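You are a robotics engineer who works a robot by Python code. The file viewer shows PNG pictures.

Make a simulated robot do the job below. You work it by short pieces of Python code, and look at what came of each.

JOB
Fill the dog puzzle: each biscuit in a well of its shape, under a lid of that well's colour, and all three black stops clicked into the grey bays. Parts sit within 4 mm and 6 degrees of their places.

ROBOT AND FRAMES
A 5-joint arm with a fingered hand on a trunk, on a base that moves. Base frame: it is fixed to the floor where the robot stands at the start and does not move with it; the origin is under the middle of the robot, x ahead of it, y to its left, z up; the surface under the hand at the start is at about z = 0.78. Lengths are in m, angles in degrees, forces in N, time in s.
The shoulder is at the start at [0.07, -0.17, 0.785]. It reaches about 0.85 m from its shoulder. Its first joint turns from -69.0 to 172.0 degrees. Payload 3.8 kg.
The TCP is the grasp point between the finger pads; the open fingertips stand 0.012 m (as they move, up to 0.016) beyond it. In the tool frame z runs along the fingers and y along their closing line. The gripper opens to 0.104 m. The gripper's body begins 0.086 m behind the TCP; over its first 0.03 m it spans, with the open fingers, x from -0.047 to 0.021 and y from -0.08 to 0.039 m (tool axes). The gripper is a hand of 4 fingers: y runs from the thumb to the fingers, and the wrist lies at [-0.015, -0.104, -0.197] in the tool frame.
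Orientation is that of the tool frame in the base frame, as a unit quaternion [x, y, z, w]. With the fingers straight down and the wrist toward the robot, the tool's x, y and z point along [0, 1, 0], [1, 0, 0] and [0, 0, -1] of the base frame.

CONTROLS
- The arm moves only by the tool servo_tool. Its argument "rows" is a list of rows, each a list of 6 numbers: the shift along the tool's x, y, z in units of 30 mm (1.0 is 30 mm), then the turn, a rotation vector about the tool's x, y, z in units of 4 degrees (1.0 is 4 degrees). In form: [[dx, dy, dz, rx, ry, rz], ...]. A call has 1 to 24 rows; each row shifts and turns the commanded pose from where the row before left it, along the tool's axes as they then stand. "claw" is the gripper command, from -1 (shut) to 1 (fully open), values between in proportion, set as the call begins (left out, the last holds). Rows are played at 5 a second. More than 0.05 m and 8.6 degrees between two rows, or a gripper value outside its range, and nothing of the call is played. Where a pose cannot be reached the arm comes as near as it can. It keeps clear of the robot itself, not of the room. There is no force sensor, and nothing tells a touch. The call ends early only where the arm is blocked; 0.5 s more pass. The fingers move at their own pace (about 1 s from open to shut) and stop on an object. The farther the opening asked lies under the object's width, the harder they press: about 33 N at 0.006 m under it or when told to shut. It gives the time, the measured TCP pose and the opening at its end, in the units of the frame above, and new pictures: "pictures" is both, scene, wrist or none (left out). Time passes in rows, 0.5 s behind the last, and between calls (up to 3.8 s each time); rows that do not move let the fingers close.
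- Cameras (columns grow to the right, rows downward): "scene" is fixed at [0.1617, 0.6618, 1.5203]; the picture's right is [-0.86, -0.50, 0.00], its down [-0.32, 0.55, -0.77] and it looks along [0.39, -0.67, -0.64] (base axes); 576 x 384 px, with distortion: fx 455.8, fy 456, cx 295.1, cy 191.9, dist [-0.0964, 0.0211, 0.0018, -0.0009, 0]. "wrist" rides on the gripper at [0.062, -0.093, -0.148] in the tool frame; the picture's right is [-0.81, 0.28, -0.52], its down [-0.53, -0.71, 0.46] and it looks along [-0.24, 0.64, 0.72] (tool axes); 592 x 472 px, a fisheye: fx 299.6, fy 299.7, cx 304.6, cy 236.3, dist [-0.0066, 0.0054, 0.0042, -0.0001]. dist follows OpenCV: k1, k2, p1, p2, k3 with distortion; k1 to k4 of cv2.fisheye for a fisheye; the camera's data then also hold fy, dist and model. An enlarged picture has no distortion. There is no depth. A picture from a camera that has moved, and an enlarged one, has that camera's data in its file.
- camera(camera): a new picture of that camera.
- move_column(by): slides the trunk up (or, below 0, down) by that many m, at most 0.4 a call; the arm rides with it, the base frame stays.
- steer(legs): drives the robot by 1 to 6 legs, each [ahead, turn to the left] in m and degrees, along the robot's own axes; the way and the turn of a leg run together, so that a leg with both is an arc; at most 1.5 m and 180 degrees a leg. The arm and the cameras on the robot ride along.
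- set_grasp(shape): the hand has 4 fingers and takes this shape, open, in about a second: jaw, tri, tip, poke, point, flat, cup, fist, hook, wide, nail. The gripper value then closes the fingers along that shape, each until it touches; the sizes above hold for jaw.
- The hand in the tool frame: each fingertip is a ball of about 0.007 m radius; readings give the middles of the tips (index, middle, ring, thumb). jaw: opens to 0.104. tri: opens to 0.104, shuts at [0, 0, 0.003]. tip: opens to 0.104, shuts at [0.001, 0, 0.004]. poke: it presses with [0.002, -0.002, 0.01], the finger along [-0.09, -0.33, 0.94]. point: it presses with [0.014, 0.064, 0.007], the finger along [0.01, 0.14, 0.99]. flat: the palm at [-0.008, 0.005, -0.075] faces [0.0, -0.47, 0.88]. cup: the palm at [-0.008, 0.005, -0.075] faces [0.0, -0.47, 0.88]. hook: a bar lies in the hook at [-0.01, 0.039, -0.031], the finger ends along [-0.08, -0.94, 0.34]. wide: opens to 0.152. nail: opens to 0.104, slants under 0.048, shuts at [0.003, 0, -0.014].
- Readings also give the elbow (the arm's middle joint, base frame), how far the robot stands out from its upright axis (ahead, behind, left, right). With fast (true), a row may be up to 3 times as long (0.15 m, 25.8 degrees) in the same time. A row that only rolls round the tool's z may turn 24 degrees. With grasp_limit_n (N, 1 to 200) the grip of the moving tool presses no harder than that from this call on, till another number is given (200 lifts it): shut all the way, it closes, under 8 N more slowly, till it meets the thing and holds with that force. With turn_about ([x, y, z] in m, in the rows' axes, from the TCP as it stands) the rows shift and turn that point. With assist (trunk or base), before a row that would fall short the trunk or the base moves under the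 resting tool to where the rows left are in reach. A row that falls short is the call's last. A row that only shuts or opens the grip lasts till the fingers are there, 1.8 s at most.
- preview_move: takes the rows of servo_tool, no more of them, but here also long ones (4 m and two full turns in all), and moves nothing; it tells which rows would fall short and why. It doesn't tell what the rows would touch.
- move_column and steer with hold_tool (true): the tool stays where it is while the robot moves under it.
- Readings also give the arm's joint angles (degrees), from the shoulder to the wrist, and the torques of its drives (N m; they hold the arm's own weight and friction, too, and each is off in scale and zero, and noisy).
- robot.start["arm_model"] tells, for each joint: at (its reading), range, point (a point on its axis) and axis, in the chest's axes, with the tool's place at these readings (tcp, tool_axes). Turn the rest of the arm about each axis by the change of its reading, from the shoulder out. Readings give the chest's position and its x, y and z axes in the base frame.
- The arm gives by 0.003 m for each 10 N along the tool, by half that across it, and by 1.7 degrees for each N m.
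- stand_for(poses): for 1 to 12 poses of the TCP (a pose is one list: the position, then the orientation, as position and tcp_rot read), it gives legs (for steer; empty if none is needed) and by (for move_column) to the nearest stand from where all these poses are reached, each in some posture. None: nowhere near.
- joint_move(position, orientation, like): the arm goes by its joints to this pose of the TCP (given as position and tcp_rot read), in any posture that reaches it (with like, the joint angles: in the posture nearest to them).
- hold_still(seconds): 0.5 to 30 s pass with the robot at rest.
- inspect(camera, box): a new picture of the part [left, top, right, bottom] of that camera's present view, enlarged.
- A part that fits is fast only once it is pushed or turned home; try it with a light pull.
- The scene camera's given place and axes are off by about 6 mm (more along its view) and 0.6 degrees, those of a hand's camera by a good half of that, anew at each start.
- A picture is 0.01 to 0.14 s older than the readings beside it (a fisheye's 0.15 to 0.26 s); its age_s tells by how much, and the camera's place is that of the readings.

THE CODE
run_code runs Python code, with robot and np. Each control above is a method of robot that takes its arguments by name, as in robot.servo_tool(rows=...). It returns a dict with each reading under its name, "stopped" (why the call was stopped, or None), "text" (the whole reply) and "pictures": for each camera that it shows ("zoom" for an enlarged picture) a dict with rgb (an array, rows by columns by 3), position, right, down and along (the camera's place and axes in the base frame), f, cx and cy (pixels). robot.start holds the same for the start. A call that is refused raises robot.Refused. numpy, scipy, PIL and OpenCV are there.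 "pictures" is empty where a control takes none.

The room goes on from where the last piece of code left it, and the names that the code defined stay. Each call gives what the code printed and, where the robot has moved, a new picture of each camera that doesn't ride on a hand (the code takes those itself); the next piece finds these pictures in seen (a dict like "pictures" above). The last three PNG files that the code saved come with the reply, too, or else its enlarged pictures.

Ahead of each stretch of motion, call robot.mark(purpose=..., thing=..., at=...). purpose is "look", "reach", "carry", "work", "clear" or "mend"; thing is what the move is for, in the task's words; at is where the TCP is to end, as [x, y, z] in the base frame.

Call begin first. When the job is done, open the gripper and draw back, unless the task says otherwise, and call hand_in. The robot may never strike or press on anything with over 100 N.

Request:
begin()

```text
The code runs in /workdir/runs/start0.
t: 0.0
position: [0.5961, -0.0414, 1.0321]
tcp_rot: [0.707, 0.707, 0.0, 0.0]
finger_gap: 0.1037
shape: jaw
fingertips: [[0.0067, 0.0584, 0.0028], [-0.0111, 0.0589, 0.0037], [-0.0284, 0.0591, 0.0002], [-0.0006, -0.0586, 0.0025]]
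joint angles: [127.0, -10.6, 0.0, 20.5, 0.0, -110.5, 10.6]
joint torques: [19.16, 2.03, 0.67, 4.21, -0.24, 0.59, 0.32]
elbow: [0.3193, -0.1054, 1.012]
trunk travel left (down, up): [-0.238, 0.702]
robot x, y, heading: [-0.003, 0.0018, -0.0]
stands out: [0.673, 0.272, 0.309, 0.309]
chest position: [0.0008, 0.0002, 0.7848]
chest axes: [[1.0, 0.0, 0.0], [0.0, 1.0, 0.0001], [0.0, -0.0001, 1.0]]
at 0 s; pictures: scene
```

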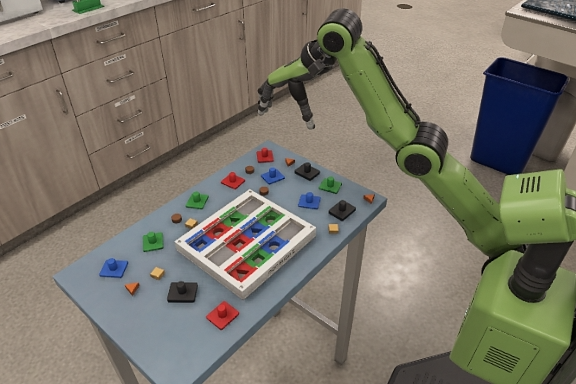

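```python
import numpy as np, cv2, json
from PIL import Image
print({k:(v if k not in('pictures',) else None) for k,v in robot.start.items() if k!='text'})
def save(p,name,scale=1):
    im=Image.fromarray(p['rgb'])
    if scale!=1: im=im.resize((int(im.width*scale),int(im.height*scale)),Image.LANCZOS)
    im.save(name)
def meta(p): return {k:v for k,v in p.items() if k!='rgb'}
r=robot.camera(camera='wrist'); w0=r['pictures']['wrist']; print(meta(w0)); save(w0,'w0.png',2)
r=robot.inspect(camera='scene',box=[160,170,340,305]); print(r['text']); z=r['pictures']['zoom']; print(meta(z), z['rgb'].shape); save(z,'z0.png')
r=robot.inspect(camera='scene',box=[50,120,410,360]); z1=r['pictures']['zoom']; print(meta(z1), z1['rgb'].shape); save(z1,'z1.png')
print(meta(robot.start['pictures']['scene']))
```

```text
{'stopped': None, 't': 0.0, 'position': [0.5961, -0.0414, 1.0321], 'tcp_rot': [0.707, 0.707, 0.0, 0.0], 'finger_gap': 0.1037, 'shape': 'jaw', 'fingertips': [[0.0067, 0.0584, 0.0028], [-0.0111, 0.0589, 0.0037], [-0.0284, 0.0591, 0.0002], [-0.0006, -0.0586, 0.0025]], 'joint angles': [127.0, -10.6, 0.0, 20.5, 0.0, -110.5, 10.6], 'joint torques': [19.16, 2.03, 0.67, 4.21, -0.24, 0.59, 0.32], 'elbow': [0.3193, -0.1054, 1.012], 'trunk travel left (down, up)': [-0.238, 0.702], 'robot x, y, heading': [-0.003, 0.0018, -0.0], 'stands out': [0.673, 0.272, 0.309, 0.309], 'chest position': [0.0008, 0.0002, 0.7848], 'chest axes': [[1.0, 0.0, 0.0], [0.0, 1.0, 0.0001], [0.0, -0.0001, 1.0]], 'pictures': None, 'arm_model': {'at': [126.97, -10.6, 0.0, 20.5, 0.0, -110.47, 10.6], 'range': [[-66.0, 170.0], [-23.0, 147.0], [0.0, 0.0], [2.0, 144.0], [0.0, 0.0], [-115.0, 115.0], [-172.0, 172.0]], 'point': [[0.07, -0.1004, 0.0001], [0.07, -0.1695, 0.0001], [0.15, -0.1508, 0.0603], [0.3188, -0.107,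 0.2245], [0.3912, -0.0895, 0.284], [0.4924, -0.0562, 0.4447], [0.5255, -0.0562, 0.4008]], 'axis': [[0.0, -1.0, 0.0001], [0.6015, -0.0001, -0.7989], [0.0, 0.0, 0.0], [0.147, -0.9829, 0.1108], [0.0, 0.0, 0.0], [0.147, -0.9829, 0.1108], [0.6018, 0.0, -0.7986]], 'slides': [False, False, False, False, False, False, False], 'tcp': [0.5968, -0.0412, 0.2475], 'tool_axes': [[-0.0001, 1.0, 0.0], [1.0, 0.0001, 0.0], [0.0, 0.0, -1.0]]}}
{'position': array([0.5051, 0.0226, 1.1804]), 'right': array([ 0.2739, -0.8105,  0.5177]), 'down': array([-0.7124, -0.5326, -0.457 ]), 'along': array([ 0.6461, -0.2436, -0.7233]), 'f': 299.6, 'cx': 304.6, 'cy': 236.3, 'fy': 299.7, 'dist': array([-0.0066,  0.0054,  0.0042, -0.0001]), 'model': 'fisheye', 'age_s': 0.219}
2.81 times; it has an f, cx and cy of its own
{'position': array([0.1617, 0.6618, 1.5203]), 'right': array([-0.8635, -0.5043,  0.    ]), 'down': array([-0.3205,  0.5488, -0.7721]), 'along': array([ 0.3894, -0.6667, -0.6355]), 'f': 1282.2, 'cx': 416.7, 'cy': 62.1, 'age_s': 0.138} (384, 576, 3)
{'position': array([0.1617, 0.6618, 1.5203]), 'right': array([-0.8635, -0.5043,  0.    ]), 'down': array([-0.3205,  0.5488, -0.7721]), 'along': array([ 0.3894, -0.6667, -0.6355]), 'f': 704.2, 'cx': 394.0, 'cy': 114.8, 'age_s': 0.138} (384, 576, 3)
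{'position': array([0.1617, 0.6618, 1.5203]), 'right': array([-0.8635, -0.5043,  0.    ]), 'down': array([-0.3205,  0.5488, -0.7721]), 'along': array([ 0.3894, -0.6667, -0.6355]), 'f': 455.8, 'cx': 295.1, 'cy': 191.9, 'fy': 456.0, 'dist': array([-0.0964,  0.0211,  0.0018, -0.0009,  0.    ]), 'model': 'radial', 'age_s': 0.138}
at 0 s; pictures: w0.png, z0.png, z1.png
```

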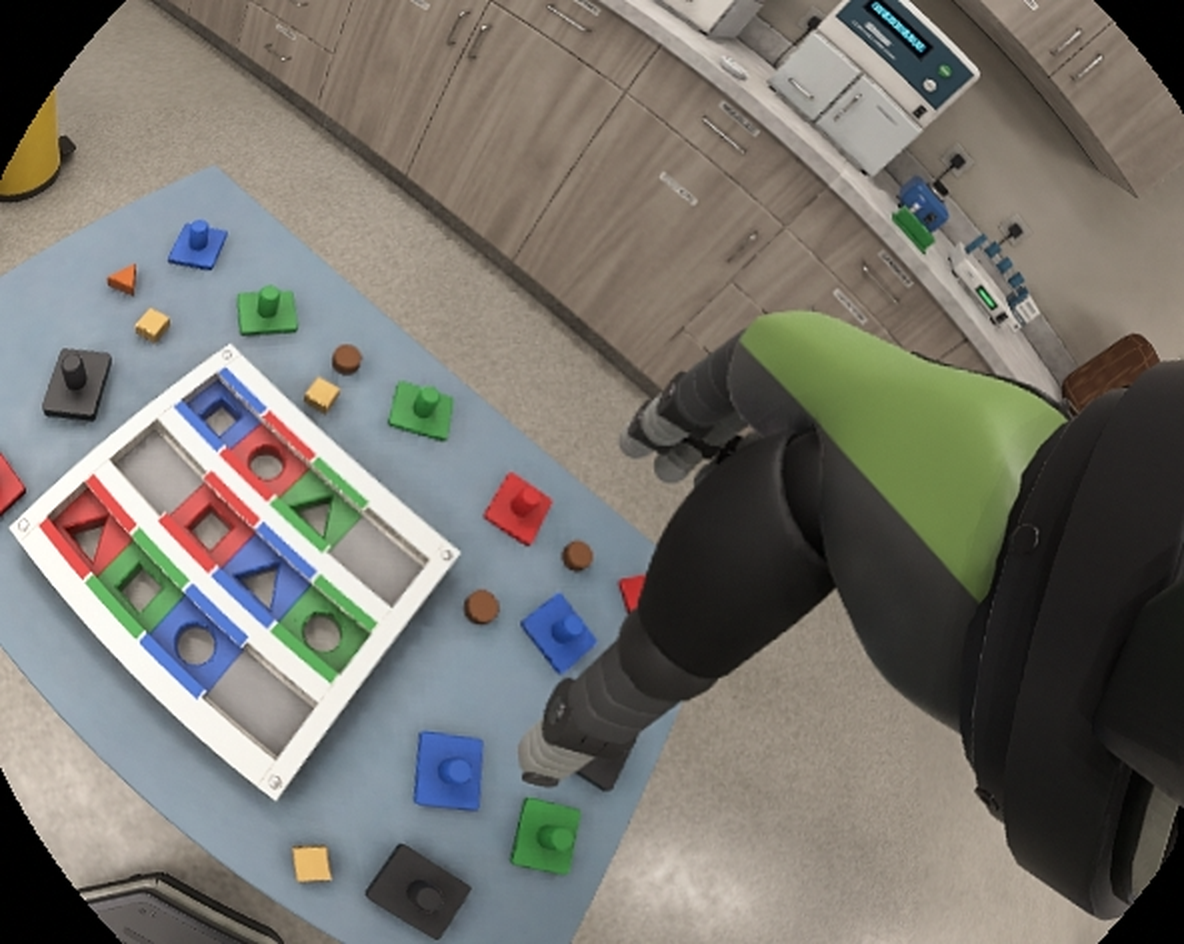

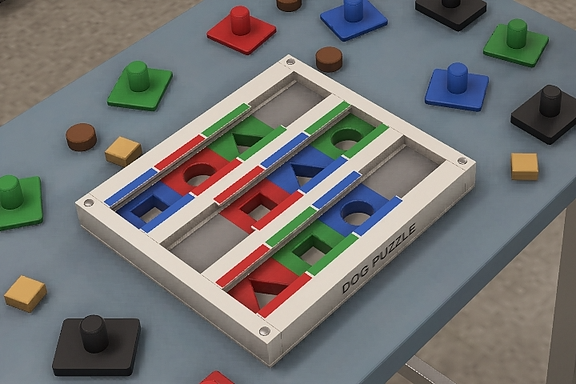

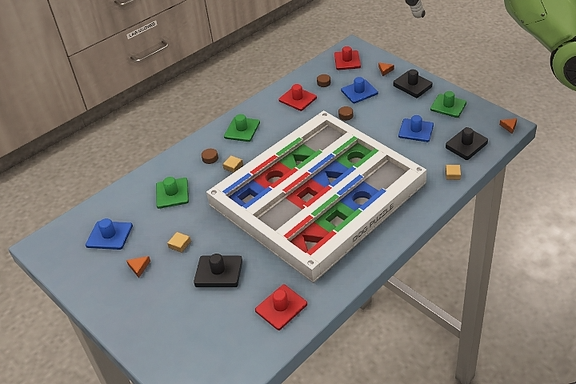

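```python
Z={}
def zoom(cam,box,name=None,scale=2):
    r=robot.inspect(camera=cam,box=box); z=r['pictures']['zoom']
    if name: save(z,name,scale); Z[name]=z
    return z
zoom('scene',[170,210,266,274],'a.png')
zoom('scene',[225,185,321,249],'b.png')
zoom('scene',[205,235,301,299],'c.png')
```

```text
at 0 s; pictures: a.png, b.png, c.png
```

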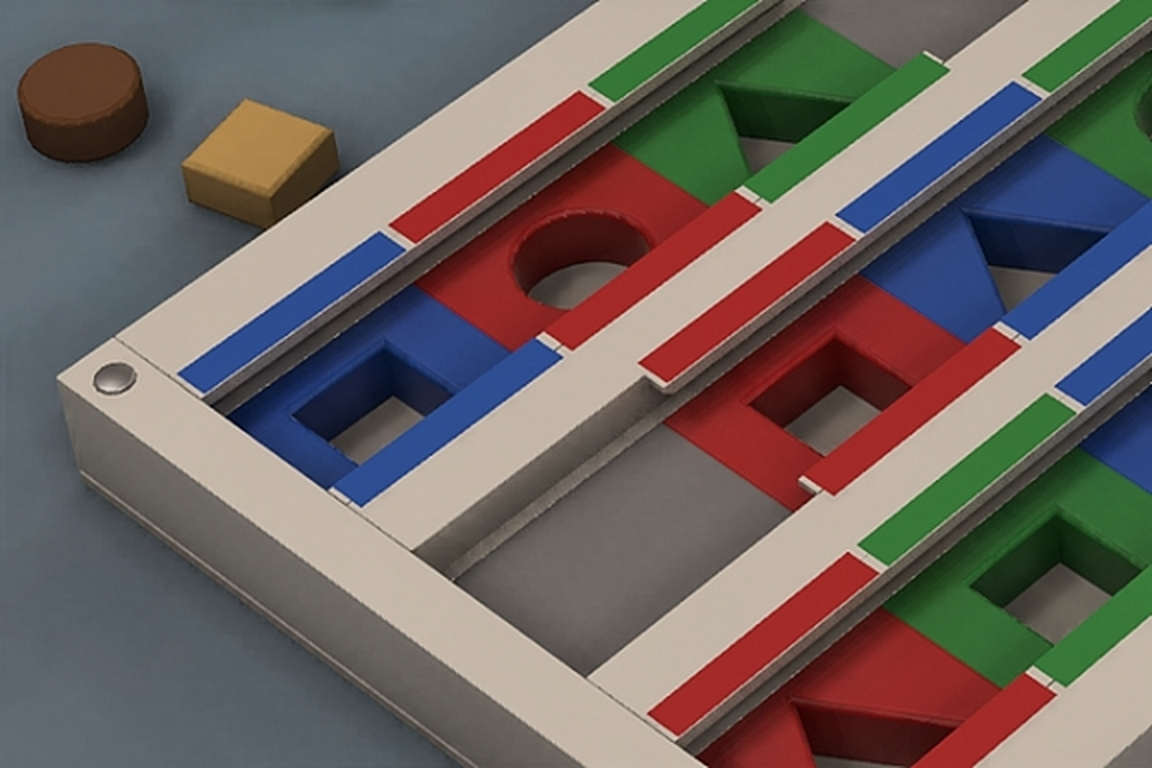

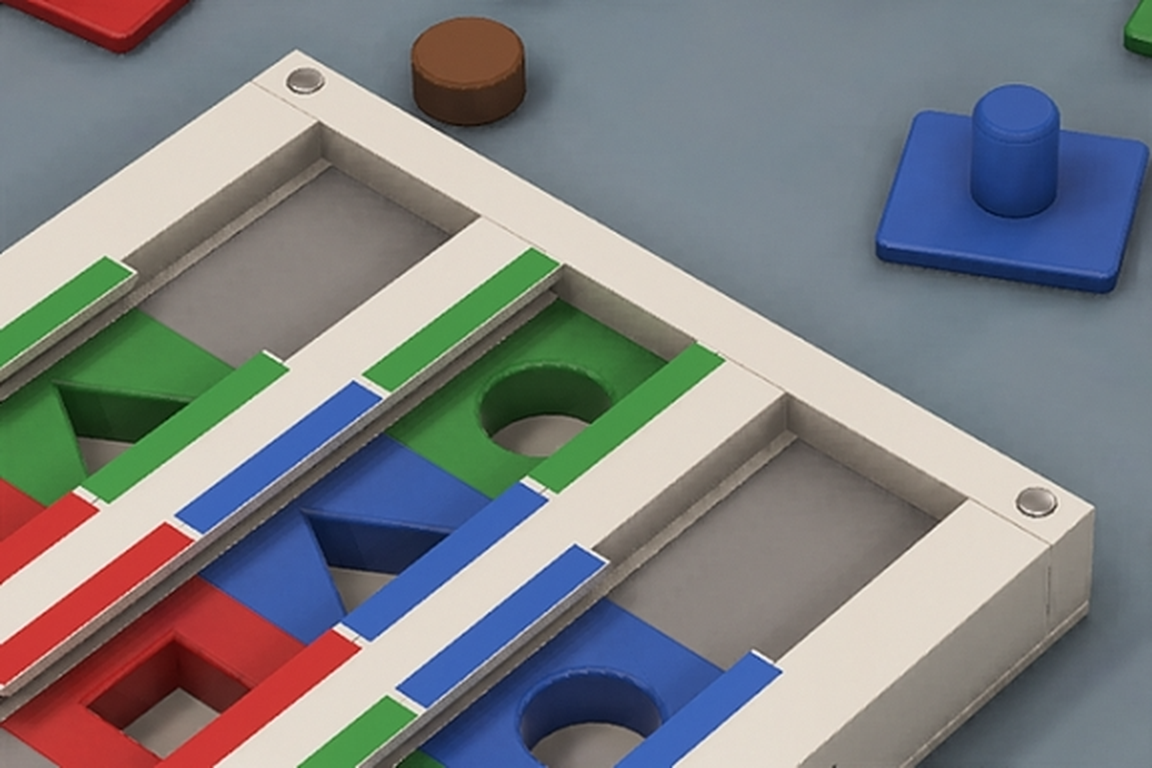

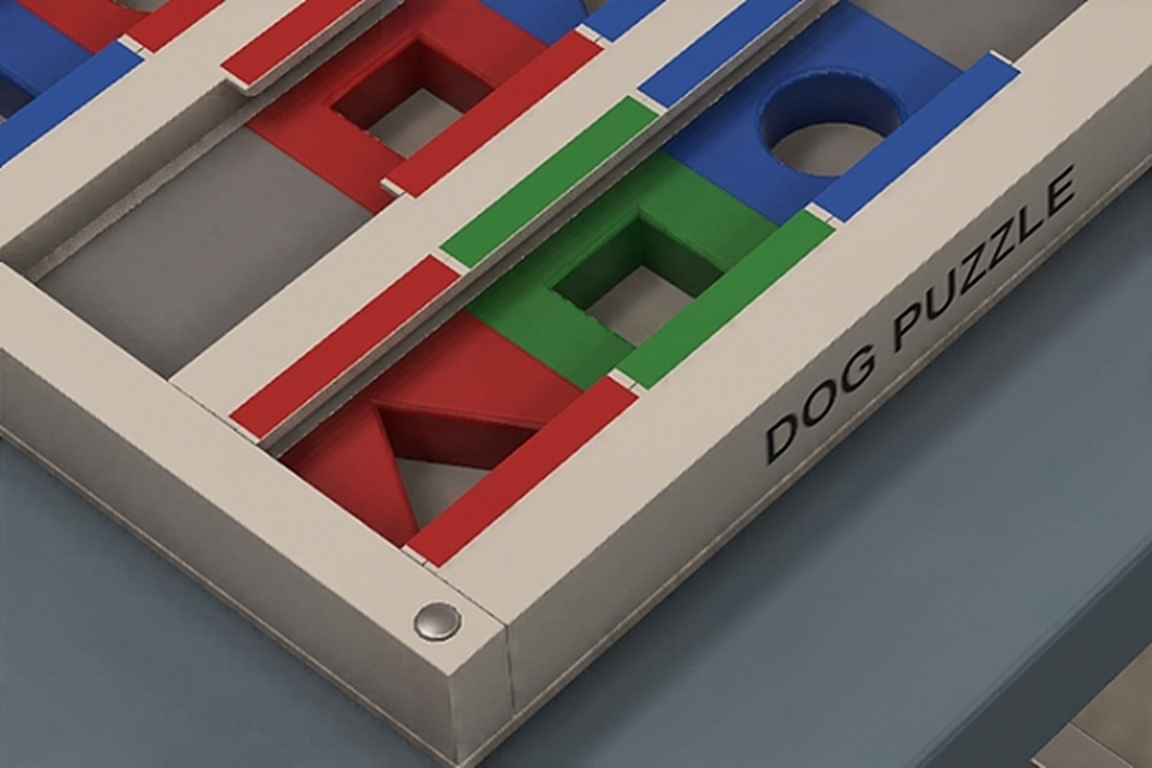

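```python
z=zoom('wrist',[0,165,240,405],'d.png'); print(meta(z), z['rgb'].shape)
z=zoom('wrist',[60,165,180,285],'e.png'); print(meta(z))
z=zoom('wrist',[90,260,230,400],'f.png'); print(meta(z))
```

```text
{'position': array([0.5051, 0.0226, 1.1804]), 'right': array([ 0.2739, -0.8105,  0.5177]), 'down': array([-0.7124, -0.5326, -0.457 ]), 'along': array([ 0.6461, -0.2436, -0.7233]), 'f': 233.8, 'cx': 501.2, 'cy': 90.5, 'age_s': 0.219} (592, 592, 3)
{'position': array([0.5051, 0.0226, 1.1804]), 'right': array([ 0.2739, -0.8105,  0.5177]), 'down': array([-0.7124, -0.5326, -0.457 ]), 'along': array([ 0.6461, -0.2436, -0.7233]), 'f': 908.2, 'cx': 993.5, 'cy': 343.1, 'age_s': 0.219}
{'position': array([0.5051, 0.0226, 1.1804]), 'right': array([ 0.2739, -0.8105,  0.5177]), 'down': array([-0.7124, -0.5326, -0.457 ]), 'along': array([ 0.6461, -0.2436, -0.7233]), 'f': 791.6, 'cx': 793.8, 'cy': -38.9, 'age_s': 0.219}
at 0 s; pictures: d.png, e.png, f.png
```

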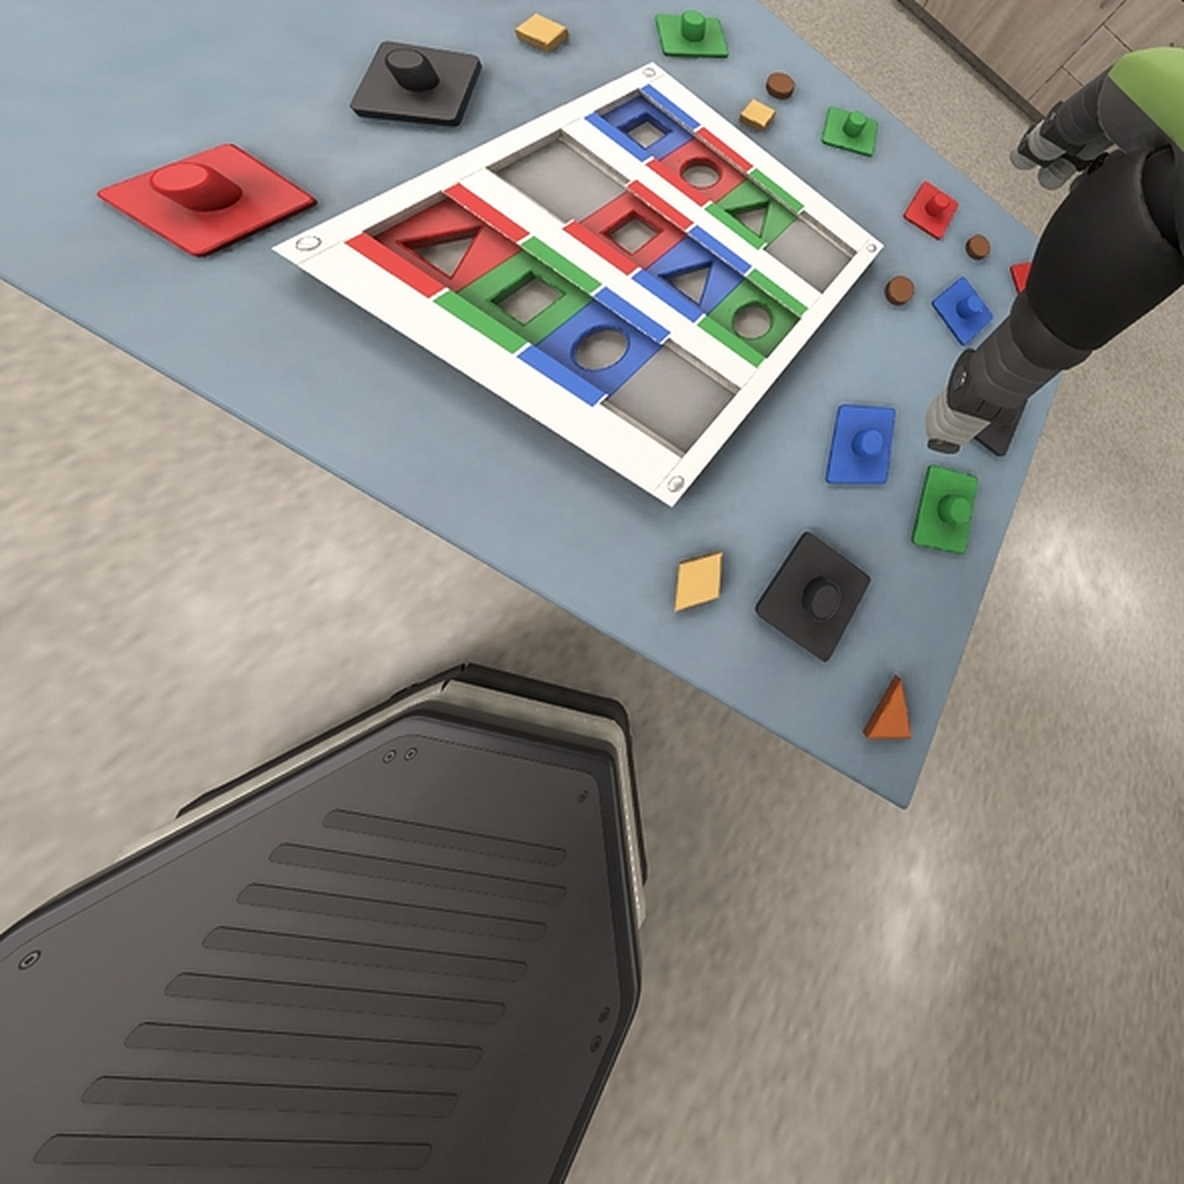

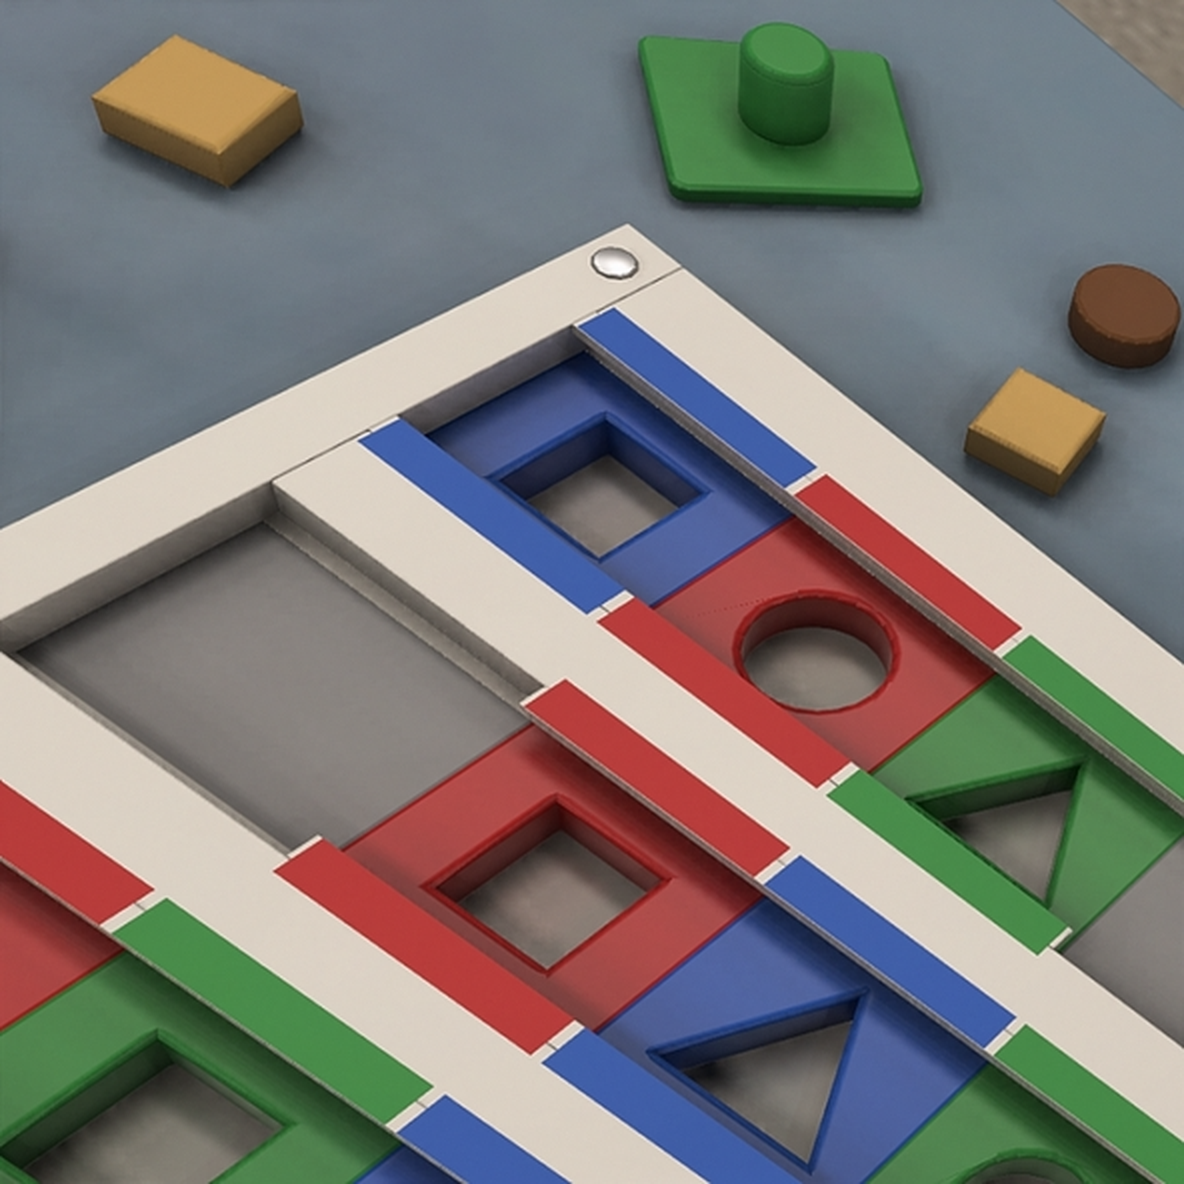

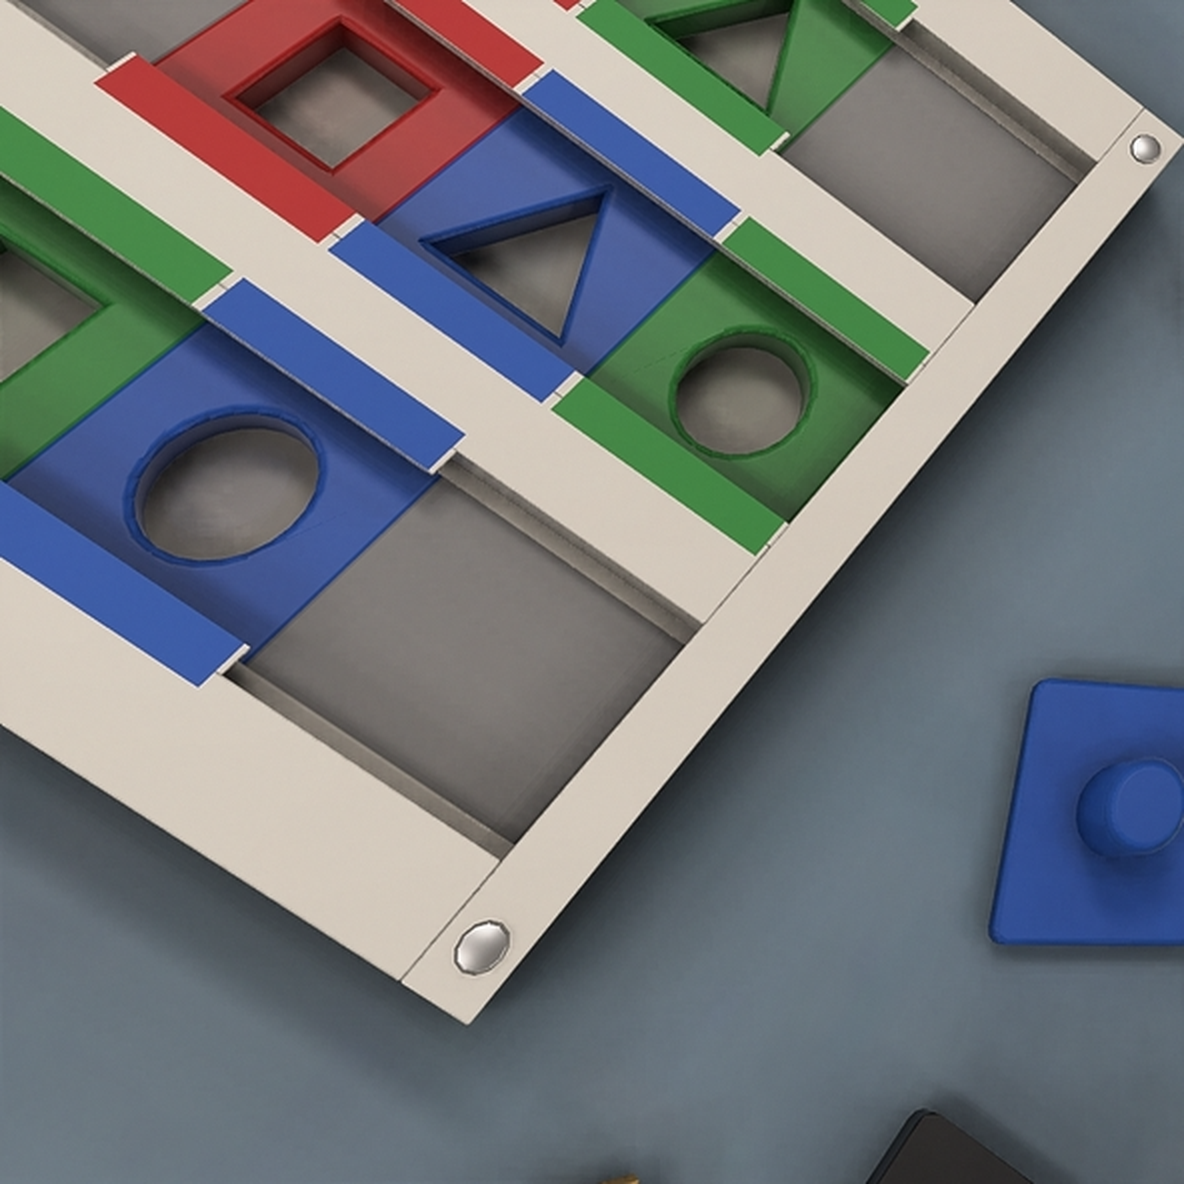

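```python
import pickle, os, time
from scipy.spatial.transform import Rotation as Rot
from scipy.optimize import least_squares
def camR(p):
    R=np.array([p['right'],p['down'],p['along']],float).T
    U,_,Vt=np.linalg.svd(R); return U@Vt
def proj(p,X,R=None,C=None):
    X=np.asarray(X,float); R=camR(p) if R is None else R; C=p['position'] if C is None else C
    c=(X-C)@R
    x=c[...,0]/c[...,2]; y=c[...,1]/c[...,2]
    m=p.get('model')
    if m=='fisheye':
        rr=np.hypot(c[...,0],c[...,1])+1e-12; th=np.arctan2(rr,c[...,2]); k=p['dist']
        td=th*(1+k[0]*th**2+k[1]*th**4+k[2]*th**6+k[3]*th**8)
        x=td*c[...,0]/rr; y=td*c[...,1]/rr
    elif m=='radial':
        k=p['dist']; r2=x*x+y*y; d=1+k[0]*r2+k[1]*r2*r2+k[4]*r2**3
        x,y=x*d+2*k[2]*x*y+k[3]*(r2+2*x*x), y*d+k[2]*(r2+2*y*y)+2*k[3]*x*y
    return np.stack([p['f']*x+p['cx'],p.get('fy',p['f'])*y+p['cy']],-1)
def rayc(p,uv):
    uv=np.asarray(uv,float)
    x=(uv[...,0]-p['cx'])/p['f']; y=(uv[...,1]-p['cy'])/p.get('fy',p['f'])
    m=p.get('model')
    if m=='fisheye':
        td=np.hypot(x,y)+1e-12; th=td.copy(); k=p['dist']
        for _ in range(20): th=td/(1+k[0]*th**2+k[1]*th**4+k[2]*th**6+k[3]*th**8)
        return np.stack([np.sin(th)*x/td,np.sin(th)*y/td,np.cos(th)],-1)
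    if m=='radial':
        k=p['dist']; x0,y0=x.copy(),y.copy()
        for _ in range(20):
            r2=x*x+y*y; d=1+k[0]*r2+k[1]*r2*r2+k[4]*r2**3
            x,y=(x0-2*k[2]*x*y-k[3]*(r2+2*x*x))/d,(y0-k[2]*(r2+2*y*y)-2*k[3]*x*y)/d
    v=np.stack([x,y,np.ones_like(x)],-1); return v/np.linalg.norm(v,axis=-1,keepdims=True)
def onz(p,uv,z,R=None,C=None):
    R=camR(p) if R is None else R; C=p['position'] if C is None else C
    d=rayc(p,uv)@R.T; t=(z-C[2])/d[...,2]; return C+d*t[...,None]
t0=time.time()
ST=[]
for y in range(130,384,56):
    for x in range(48,390,86):
        y=min(y,320)
        ST.append(zoom('scene',[x,y,x+96,y+64]))
WT=[]
for y in range(80,472,88):
    for x in range(0,340,88):
        y=min(y,472-98)
        try: WT.append(zoom('wrist',[x,y,x+98,y+98]))
        except robot.Refused as e: print(x,y,e)
print(time.time()-t0,len(ST),len(WT),[round(t['f']) for t in ST],[round(t['f']) for t in WT])
def ortho(tiles,x0,x1,y0,y1,z,res,R=None,C=None):
    # picture: up=+x, left=+y
    xs=np.arange(x1,x0,-res); ys=np.arange(y1,y0,-res)
    X=np.stack([*np.meshgrid(xs,ys,indexing='ij'),np.full((len(xs),len(ys)),z)],-1)
    out=np.zeros(X.shape[:2]+(3,),np.uint8); best=np.full(X.shape[:2],-1.0)
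    for p in tiles:
        uv=proj(p,X,R,C).astype(np.float32); h,w=p['rgb'].shape[:2]
        RR=camR(p) if R is None else R; CC=p['position'] if C is None else C
        m=np.minimum(np.minimum(uv[...,0],w-1-uv[...,0]),np.minimum(uv[...,1],h-1-uv[...,1]))
        ok=(m>0)&(m>best)&(((X-CC)@RR[:,2])>0)
        if not ok.any(): continue
        im=cv2.remap(p['rgb'],uv[...,0],uv[...,1],cv2.INTER_LINEAR)
        out[ok]=im[ok]; best[ok]=m[ok]
    return out
o=ortho(ST,0.33,0.88,-0.40,0.48,0.78,0.0006); Image.fromarray(o).save('os.png')
o=ortho(WT,0.33,0.88,-0.40,0.48,0.78,0.0006); Image.fromarray(o).save('ow.png')
```

```text
63.50849223136902 20 20 [2577, 2675, 2722, 2711, 2586, 2682, 2728, 2713, 2566, 2668, 2707, 2689, 2538, 2606, 2657, 2633, 2506, 2576, 2633, 2609] [310, 1021, 1404, 1532, 718, 1220, 1624, 1760, 636, 1119, 1544, 1669, 351, 876, 1153, 1294, 385, 744, 988, 1127]
at 0 s; pictures: os.png, ow.png
```

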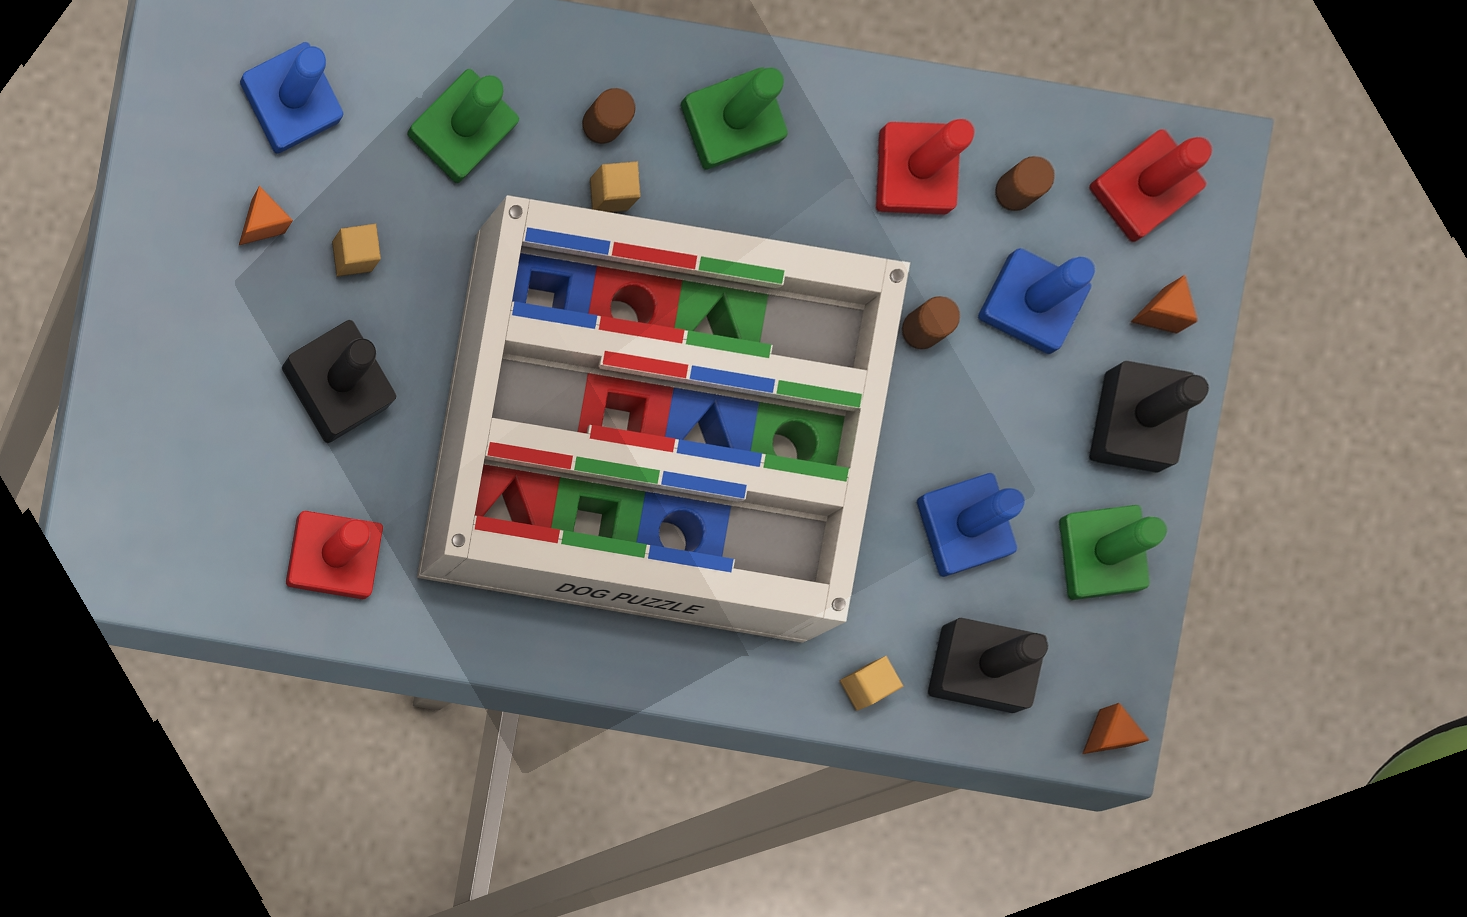

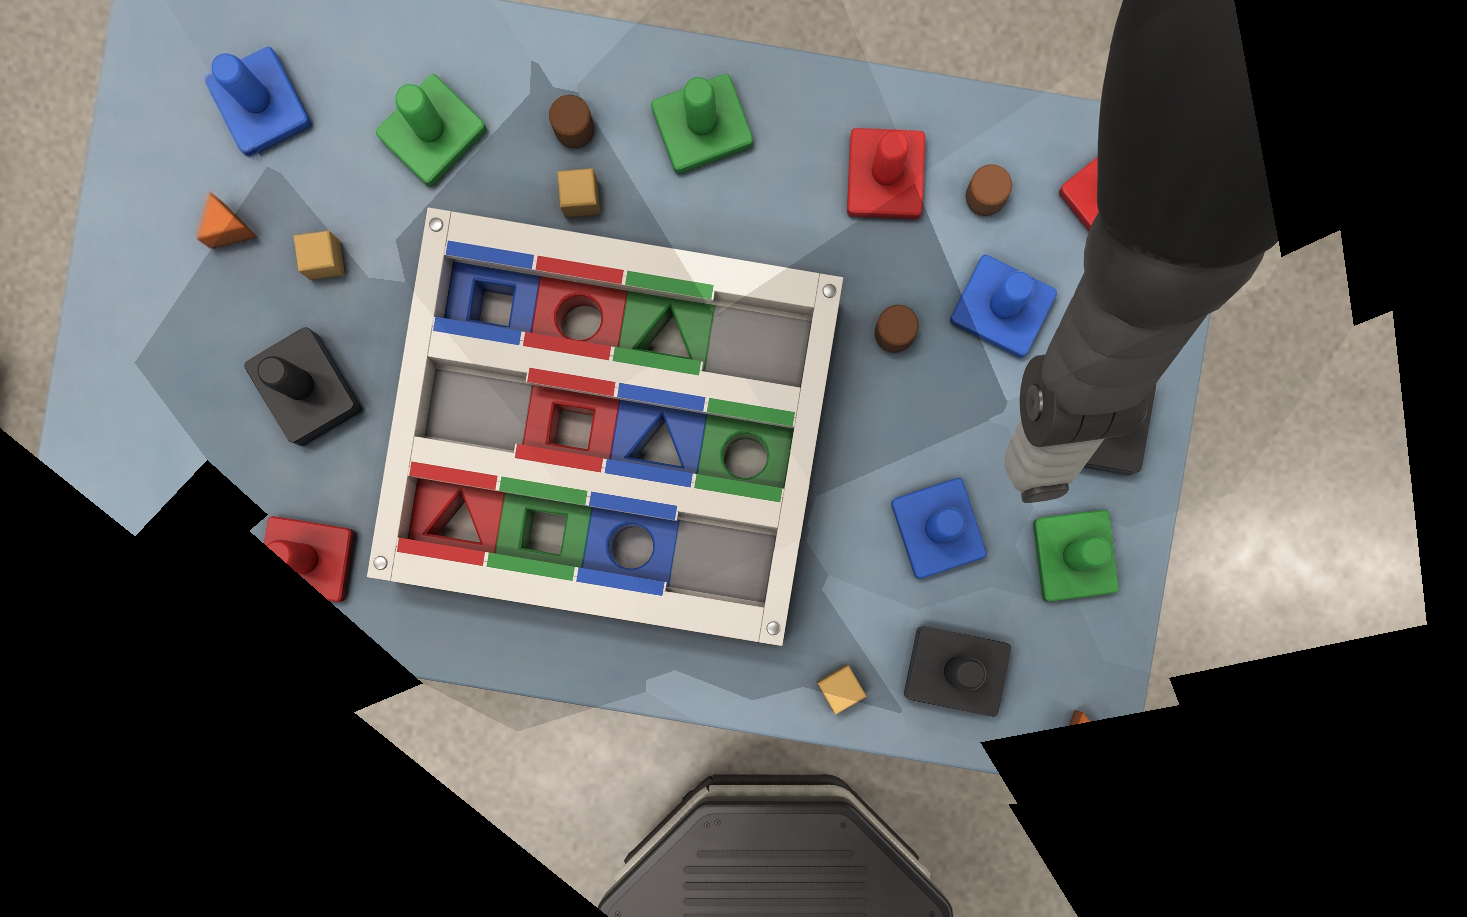

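```python
AM=robot.start['arm_model']
JI=[0,1,3,5,6]
P0=np.array(AM['point']); AX=np.array(AM['axis']); Q0=np.array(AM['at']); RNG=np.array(AM['range'])
T0=np.array(AM['tcp']); R0=np.array(AM['tool_axes']).T
def fk(q,pts=False):
    R=np.eye(3); t=np.zeros(3); out=[]
    for k,j in enumerate(JI):
        out.append(R@P0[j]+t)
        a=AX[j]/np.linalg.norm(AX[j]); Rj=Rot.from_rotvec(a*np.radians(q[k]-Q0[j])).as_matrix()
        t=t+R@(P0[j]-Rj@P0[j]); R=R@Rj
    if pts: return R@T0+t,R@R0,out
    return R@T0+t,R@R0
def Rdown(yaw):  # yaw=0: tool y along +x base
    return Rot.from_euler('z',yaw,degrees=True).as_matrix()@np.array([[0,1,0],[1,0,0],[0,0,-1.]]).T
LO=RNG[JI,0]; HI=RNG[JI,1]
def ik(pos,R,base=(0,0,0),seeds=None,zr=(0.7848-0.238,0.7848+0.702)):
    Rb=Rot.from_euler('z',base[2],degrees=True).as_matrix()
    p=Rb.T@(np.array(pos)-[base[0],base[1],0]); Rr=Rb.T@R
    sols=[]
    if seeds is None: seeds=[[127,-10,20,-110,10,.6],[60,10,60,-70,0,.9],[30,20,90,-60,0,1.0],[60,60,80,-60,60,1.0],[60,60,80,-60,-60,1.0],[60,-15,60,-60,0,1.0],[10,40,90,30,0,1.2],[80,100,80,-30,90,1.0]]
    for s in seeds:
        def f(x):
            t,RR=fk(x[:5]); return np.r_[(t+[0,0,x[5]]-p)*1000,np.degrees(Rot.from_matrix(RR.T@Rr).as_rotvec())*3]
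        r=least_squares(f,s,bounds=(np.r_[LO,zr[0]],np.r_[HI,zr[1]]),x_scale=[30,30,30,30,30,.2],max_nfev=40)
        if r.cost<0.05 and not any(np.abs(r.x-q)[:5].max()<2 for q in sols): sols.append(r.x)
    return sols
np.set_printoptions(precision=4,suppress=True,linewidth=160)
print(fk(Q0[JI],True))
t0=time.time()
for yaw in range(-60,121,15):
    print(yaw,[np.round(s,2) for s in ik([0.62,0.09,0.80],Rdown(yaw))])
print(time.time()-t0)
```

```text
(array([ 0.5968, -0.0412,  0.2475]), array([[-0.0001,  1.    ,  0.    ],
       [ 1.    ,  0.0001,  0.    ],
       [ 0.    ,  0.    , -1.    ]]), [array([ 0.07  , -0.1004,  0.0001]), array([ 0.07  , -0.1695,  0.0001]), array([ 0.3188, -0.107 ,  0.2245]), array([ 0.4924, -0.0562,  0.4447]), array([ 0.5255, -0.0562,  0.4008])])
-60 []
-45 []
-30 []
-15 []
0 [array([126.83, -23.  ,   4.86, -94.67,  23.02,   0.63])]
15 [array([ 104.01,  -22.79,   44.47, -110.76,    8.97,    0.67])]
30 [array([ 48.64, -18.13,   6.58, -21.36, -19.98,   1.36])]
45 []
60 []
75 []
90 []
105 []
120 []
10.38517165184021
at 0 s; pictures: none, as the robot has not moved
```

```python
S0=P0[1].copy()
def unit(v): return v/np.linalg.norm(v,axis=-1,keepdims=True)
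j2_0=unit(AX[1]); n0=unit(AX[3]); a0=unit(AX[6]); u_0=np.cross(j2_0,n0)
if u_0@(P0[3]-S0)<0: u_0=-u_0
Eu,Ej=(P0[3]-S0)@u_0,(P0[3]-S0)@j2_0
Fv=P0[5]-P0[3]; L2=np.linalg.norm(Fv); Fang0=np.degrees(np.arctan2(-Fv@j2_0,Fv@u_0))-Q0[3]
Aang0=np.degrees(np.arctan2(-a0@j2_0,a0@u_0))-Q0[3]-Q0[5]
Wt=R0.T@(P0[5]-T0); At=R0.T@a0
print(Eu,Ej,L2,Fang0,Aang0,Wt,At,u_0)
def frame(q1,q2):
    a=np.radians(q1); b=np.radians(q2); z=np.zeros_like(a)
    u0=np.stack([np.sin(a),z,-np.cos(a)],-1); v=np.stack([np.cos(a),z,np.sin(a)],-1)  # v=-j2
    Y=np.array([0,1.,0]); u=np.cos(b)[...,None]*u0-np.sin(b)[...,None]*Y; n=-np.cos(b)[...,None]*Y-np.sin(b)[...,None]*u0
    return u0,u,v,n
print(frame(np.array(Q0[0]),np.array(Q0[1])),n0,j2_0)
Nt0=R0.T@n0
def fwd(q1,q4,a,Rt=None):
    u0,_,v,_=frame(q1,np.zeros_like(q1))
    q2=np.degrees(np.arctan2(-a[...,1],(u0*a).sum(-1)))
    q2=(q2+28)%180-28
    u0,u,v,n=frame(q1,q2)
    E=S0+Eu*u-Ej*v; f=np.radians(q4+Fang0)
    W=E+L2*(np.cos(f)[...,None]*u+np.sin(f)[...,None]*v)
    q6=np.degrees(np.arctan2((v*a).sum(-1),(u*a).sum(-1)))-q4-Aang0; q6=(q6+180)%360-180
    return q2,q6,E,W,n
import importlib
try:
    import matplotlib; matplotlib.use('Agg'); import matplotlib.pyplot as plt; HAVE=True
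except Exception as e: HAVE=False; print(e)
```

```text
0.3395370021054982 -0.029625566095318495 0.28496603306359164 -5.968615837562426 -0.005285189486357922 [-0.015  -0.1044 -0.1972] [-0.0001  0.6018  0.7986] [0.7852 0.1841 0.5912]
(array([0.799 , 0.    , 0.6014]), array([0.7853, 0.184 , 0.5911]), array([-0.6014,  0.    ,  0.799 ]), array([ 0.147 , -0.9829,  0.1106])) [ 0.147  -0.9829  0.1108] [ 0.6015 -0.0001 -0.7989]
No module named 'matplotlib'
at 0 s; pictures: none, as the robot has not moved
```

```python
ZC0=0.7848; ZLO,ZHI=ZC0-0.238,ZC0+0.702
G1,G4=np.meshgrid(np.arange(-60,171,2.),np.arange(2,145,4.),indexing='ij')
def ik2(pos,R,base=(0,0,0),marg=0.0,seed=None):
    Rb=Rot.from_euler('z',base[2],degrees=True).as_matrix()
    p=Rb.T@(np.array(pos,float)-[base[0],base[1],0]); Rr=Rb.T@R
    Wd=p+Rr@Wt; a=Rr@At; nt=Rr@Nt0
    if seed is None:
        q2,q6,E,W,n=fwd(G1,G4,a)
        d=np.linalg.norm(W[...,:2]-Wd[:2],axis=-1)+(np.abs(q6)>125)*9
        from scipy.ndimage import minimum_filter
        m=(d==minimum_filter(d,3))&(d<0.12)
        x=np.stack([G1[m],G4[m]],-1)
        if len(x)==0: return []
    else: x=np.array([[seed[0],seed[2]]],float)
    for it in range(25):
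        F=fwd(x[:,0],x[:,1],a)[3][:,:2]-Wd[:2]
        if np.abs(F).max()<1e-6: break
        J1=(fwd(x[:,0]+.01,x[:,1],a)[3][:,:2]-Wd[:2]-F)/.01; J2=(fwd(x[:,0],x[:,1]+.01,a)[3][:,:2]-Wd[:2]-F)/.01
        det=J1[:,0]*J2[:,1]-J1[:,1]*J2[:,0]+1e-18
        dx=np.stack([(J2[:,1]*F[:,0]-J2[:,0]*F[:,1])/det,(-J1[:,1]*F[:,0]+J1[:,0]*F[:,1])/det],-1)
        s=np.minimum(1,8/(np.abs(dx).max(-1)+1e-12)); x=x-dx*s[:,None]
    q2,q6,E,W,n=fwd(x[:,0],x[:,1],a)
    out=[]
    for i in range(len(x)):
        if np.linalg.norm(W[i,:2]-Wd[:2])>1e-4: continue
        q7=Q0[6]+np.degrees(np.arctan2(np.cross(n[i],nt)@a,n[i]@nt)); q7=(q7+180)%360-180
        q=np.array([x[i,0],q2[i],x[i,1],q6[i],q7]); h=Wd[2]-W[i,2]
        if (q<LO+marg).any() or (q>HI-marg).any() or not ZLO<=h<=ZHI: continue
        if any(np.abs(q-o[:5]).max()<1 for o in out): continue
        Eb=Rb@E[i]+[base[0],base[1],h]
        out.append(np.r_[q,h,Eb])
    return out
s=ik2([0.5961,-0.0414,1.0321],Rdown(0)); print(s); print(fk(s[0][:5]))
t0=time.time()
for hd in [0,30,60,90]:
    print('heading',hd)
    for yaw in range(-90,181,15):
        s=ik2([0.62,0.09,0.80],Rdown(yaw),(0,0,hd))
        if s: print('  ',yaw,[np.round(q,2) for q in s])
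print(time.time()-t0)
```

```text
[]
Traceback (most recent call last):
  File "code7", line 34, in <module>
    s=ik2([0.5961,-0.0414,1.0321],Rdown(0)); print(s); print(fk(s[0][:5]))
                                                                ~^^^
IndexError: list index out of range
at 0 s; pictures: none, as the robot has not moved
```

```python
def fwd2(x):
    u0,u,v,n=frame(x[...,0],x[...,1])
    E=S0+Eu*u-Ej*v; f=np.radians(x[...,2]+Fang0)[...,None]; g=np.radians(x[...,2]+x[...,3]+Aang0)[...,None]
    W=E+L2*(np.cos(f)*u+np.sin(f)*v); a=np.cos(g)*u+np.sin(g)*v
    return E,W,a,n
rs=np.random.RandomState(0)
SEEDS=np.stack([rs.uniform(-30,170,6000),rs.uniform(-23,147,6000),rs.uniform(2,144,6000),rs.uniform(-115,115,6000)],-1)
_E,_W,_a,_n=fwd2(SEEDS); k=_a[:,2]<-0.3; SEEDS,_W,_a=SEEDS[k],_W[k],_a[k]
def ik2(pos,R,base=(0,0,0),marg=0.0,seed=None,lim=True):
    Rb=Rot.from_euler('z',base[2],degrees=True).as_matrix()
    p=Rb.T@(np.array(pos,float)-[base[0],base[1],0]); Rr=Rb.T@R
    Wd=p+Rr@Wt; a=Rr@At; nt=Rr@Nt0
    if seed is None:
        d=np.linalg.norm(_W[:,:2]-Wd[:2],axis=1)+0.3*np.linalg.norm(_a-a,axis=1)
        x=SEEDS[np.argsort(d)[:30]].copy()
    else: x=np.array([seed[:4]],float)
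    def F(x):
        E,W,aa,n=fwd2(x); return np.concatenate([W[...,:2]-Wd[:2],0.3*(aa-a)],-1)
    for it in range(30):
        ff=F(x[:,None,:]+np.vstack([np.zeros(4),np.eye(4)*.01])); f=ff[:,0]
        if np.abs(f).max()<1e-6: break
        J=((ff[:,1:]-ff[:,:1])/.01).transpose(0,2,1)
        dx=np.linalg.solve(J.transpose(0,2,1)@J+1e-11*np.eye(4),(J.transpose(0,2,1)@f[...,None]))[...,0]
        x=x-dx*np.minimum(1,15/(np.abs(dx).max(-1)+1e-12))[:,None]
    f=F(x); E,W,aa,n=fwd2(x); out=[]
    for i in range(len(x)):
        if np.abs(f[i]).max()>1e-4: continue
        q7=Q0[6]+np.degrees(np.arctan2(np.cross(n[i],nt)@a,n[i]@nt)); q7=(q7+180)%360-180
        q=np.r_[x[i],q7]; h=Wd[2]-W[i,2]
        if lim and ((q<LO+marg).any() or (q>HI-marg).any() or not ZLO<=h<=ZHI): continue
        if any(np.abs(q-o[:5]).max()<1 for o in out): continue
        out.append(np.r_[q,h,Rb@E[i]+[base[0],base[1],h]])
    return out
s=ik2([0.5961,-0.0414,1.0321],Rdown(0)); print(s); print(fk(s[0][:5]))
t0=time.time()
for hd in [0,30,60,90]:
    print('heading',hd)
    for yaw in range(-90,181,15):
        s=ik2([0.62,0.09,0.80],Rdown(yaw),(0,0,hd))
        if s: print('  ',yaw,[np.round(q,2) for q in s])
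print(time.time()-t0)
```

```text
[array([ 127.019 ,  -10.5936,   20.6   , -110.6135,   10.5905,    0.7839,    0.3186,   -0.1071,    1.0086])]
(array([ 0.5961, -0.0413,  0.2482]), array([[-0.0001,  1.    ,  0.0001],
       [ 1.    ,  0.0001, -0.0001],
       [-0.0001,  0.0001, -1.    ]]))
heading 0
   15 [array([ 104.03,  -22.8 ,   44.45, -110.75,    8.97,    0.67,    0.37,   -0.04,    0.78])]
   30 [array([ 48.65, -18.13,   6.57, -21.35, -19.98,   1.36,   0.33,  -0.06,   1.17])]
heading 30
   15 [array([ 22.45,   9.22, 101.47, -88.04,  14.23,   1.16,   0.31,  -0.08,   0.86])]
heading 60
   -90 [array([  22.43,   29.15,   54.55, -106.4 ,  131.55,    1.33,    0.4 ,    0.01,    1.07])]
   -75 [array([  14.84,   32.69,   75.19, -113.2 ,  119.81,    1.28,    0.39,   -0.03,    1.01])]
   -60 [array([   9.22,   35.15,   85.77, -110.92,  109.2 ,    1.26,    0.39,   -0.06,    0.99])]
   -45 [array([   3.45,   36.42,   90.5 , -102.25,  100.  ,    1.27,    0.38,   -0.09,    1.  ])]
   -30 [array([ -2.09,  37.02,  91.42, -89.75,  91.25,   1.3 ,   0.37,  -0.11,   1.03])]
   -15 [array([ -6.45,  36.84,  88.6 , -74.45,  81.83,   1.33,   0.36,  -0.13,   1.06])]
   0 [array([ -7.92,  34.81,  79.67, -55.58,  69.98,   1.38,   0.35,  -0.13,   1.1 ])]
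   15 [array([  3.16,  27.4 ,  44.27, -21.88,  49.78,   1.48,   0.34,  -0.06,   1.19])]
   30 [array([-62.32, 106.75, 104.8 , -33.12, 132.34,   1.23,   0.51,  -0.1 ,   1.25])]
   45 [array([-55.17,  97.67, 101.37, -20.42, 109.84,   1.23,   0.5 ,  -0.15,   1.23])]
   60 [array([-53.  ,  95.13,  96.12,  -6.12,  95.13,   1.23,   0.5 ,  -0.16,   1.22])]
   75 [array([-52.95,  96.32,  90.61,   8.41,  84.32,   1.22,   0.5 ,  -0.15,   1.22])]
   90 [array([-53.84,  99.5 ,  85.15,  22.61,  75.21,   1.21,   0.5 ,  -0.14,   1.22])]
   105 [array([-55.32, 103.79,  79.79,  36.2 ,  66.66,   1.19,   0.51,  -0.12,   1.21])]
   120 [array([-57.42, 108.71,  74.51,  48.88,  57.94,   1.17,   0.51,  -0.09,   1.2 ])]
   135 [array([-60.44, 113.97,  69.29,  60.22,  48.49,   1.15,   0.52,  -0.06,   1.19])]
   150 [array([-64.89, 119.38,  64.13,  69.55,  37.9 ,   1.14,   0.52,  -0.03,   1.19])]
heading 90
   0 [array([-32.  ,  41.62,  56.4 , -31.36, 110.61,   1.46,   0.4 ,  -0.04,   1.23])]
   45 [array([-29.96,  41.59,  37.13,  13.  ,  72.87,   1.46,   0.39,  -0.03,   1.23])]
   60 [array([-40.15,  47.65,  46.38,  19.59,  69.81,   1.42,   0.42,  -0.05,   1.23])]
   75 [array([-47.23,  53.41,  49.7 ,  29.11,  64.96,   1.38,   0.44,  -0.06,   1.23])]
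   90 [array([-53.  ,  59.09,  50.54,  39.47,  59.09,   1.35,   0.46,  -0.05,   1.22])]
   105 [array([-58.21,  64.76,  50.14,  49.78,  52.34,   1.31,   0.48,  -0.04,   1.21])]
   120 [array([-63.31,  70.43,  49.16,  59.47,  44.68,   1.28,   0.49,  -0.02,   1.2 ])]
0.5754537582397461
at 0 s; pictures: none, as the robot has not moved
```

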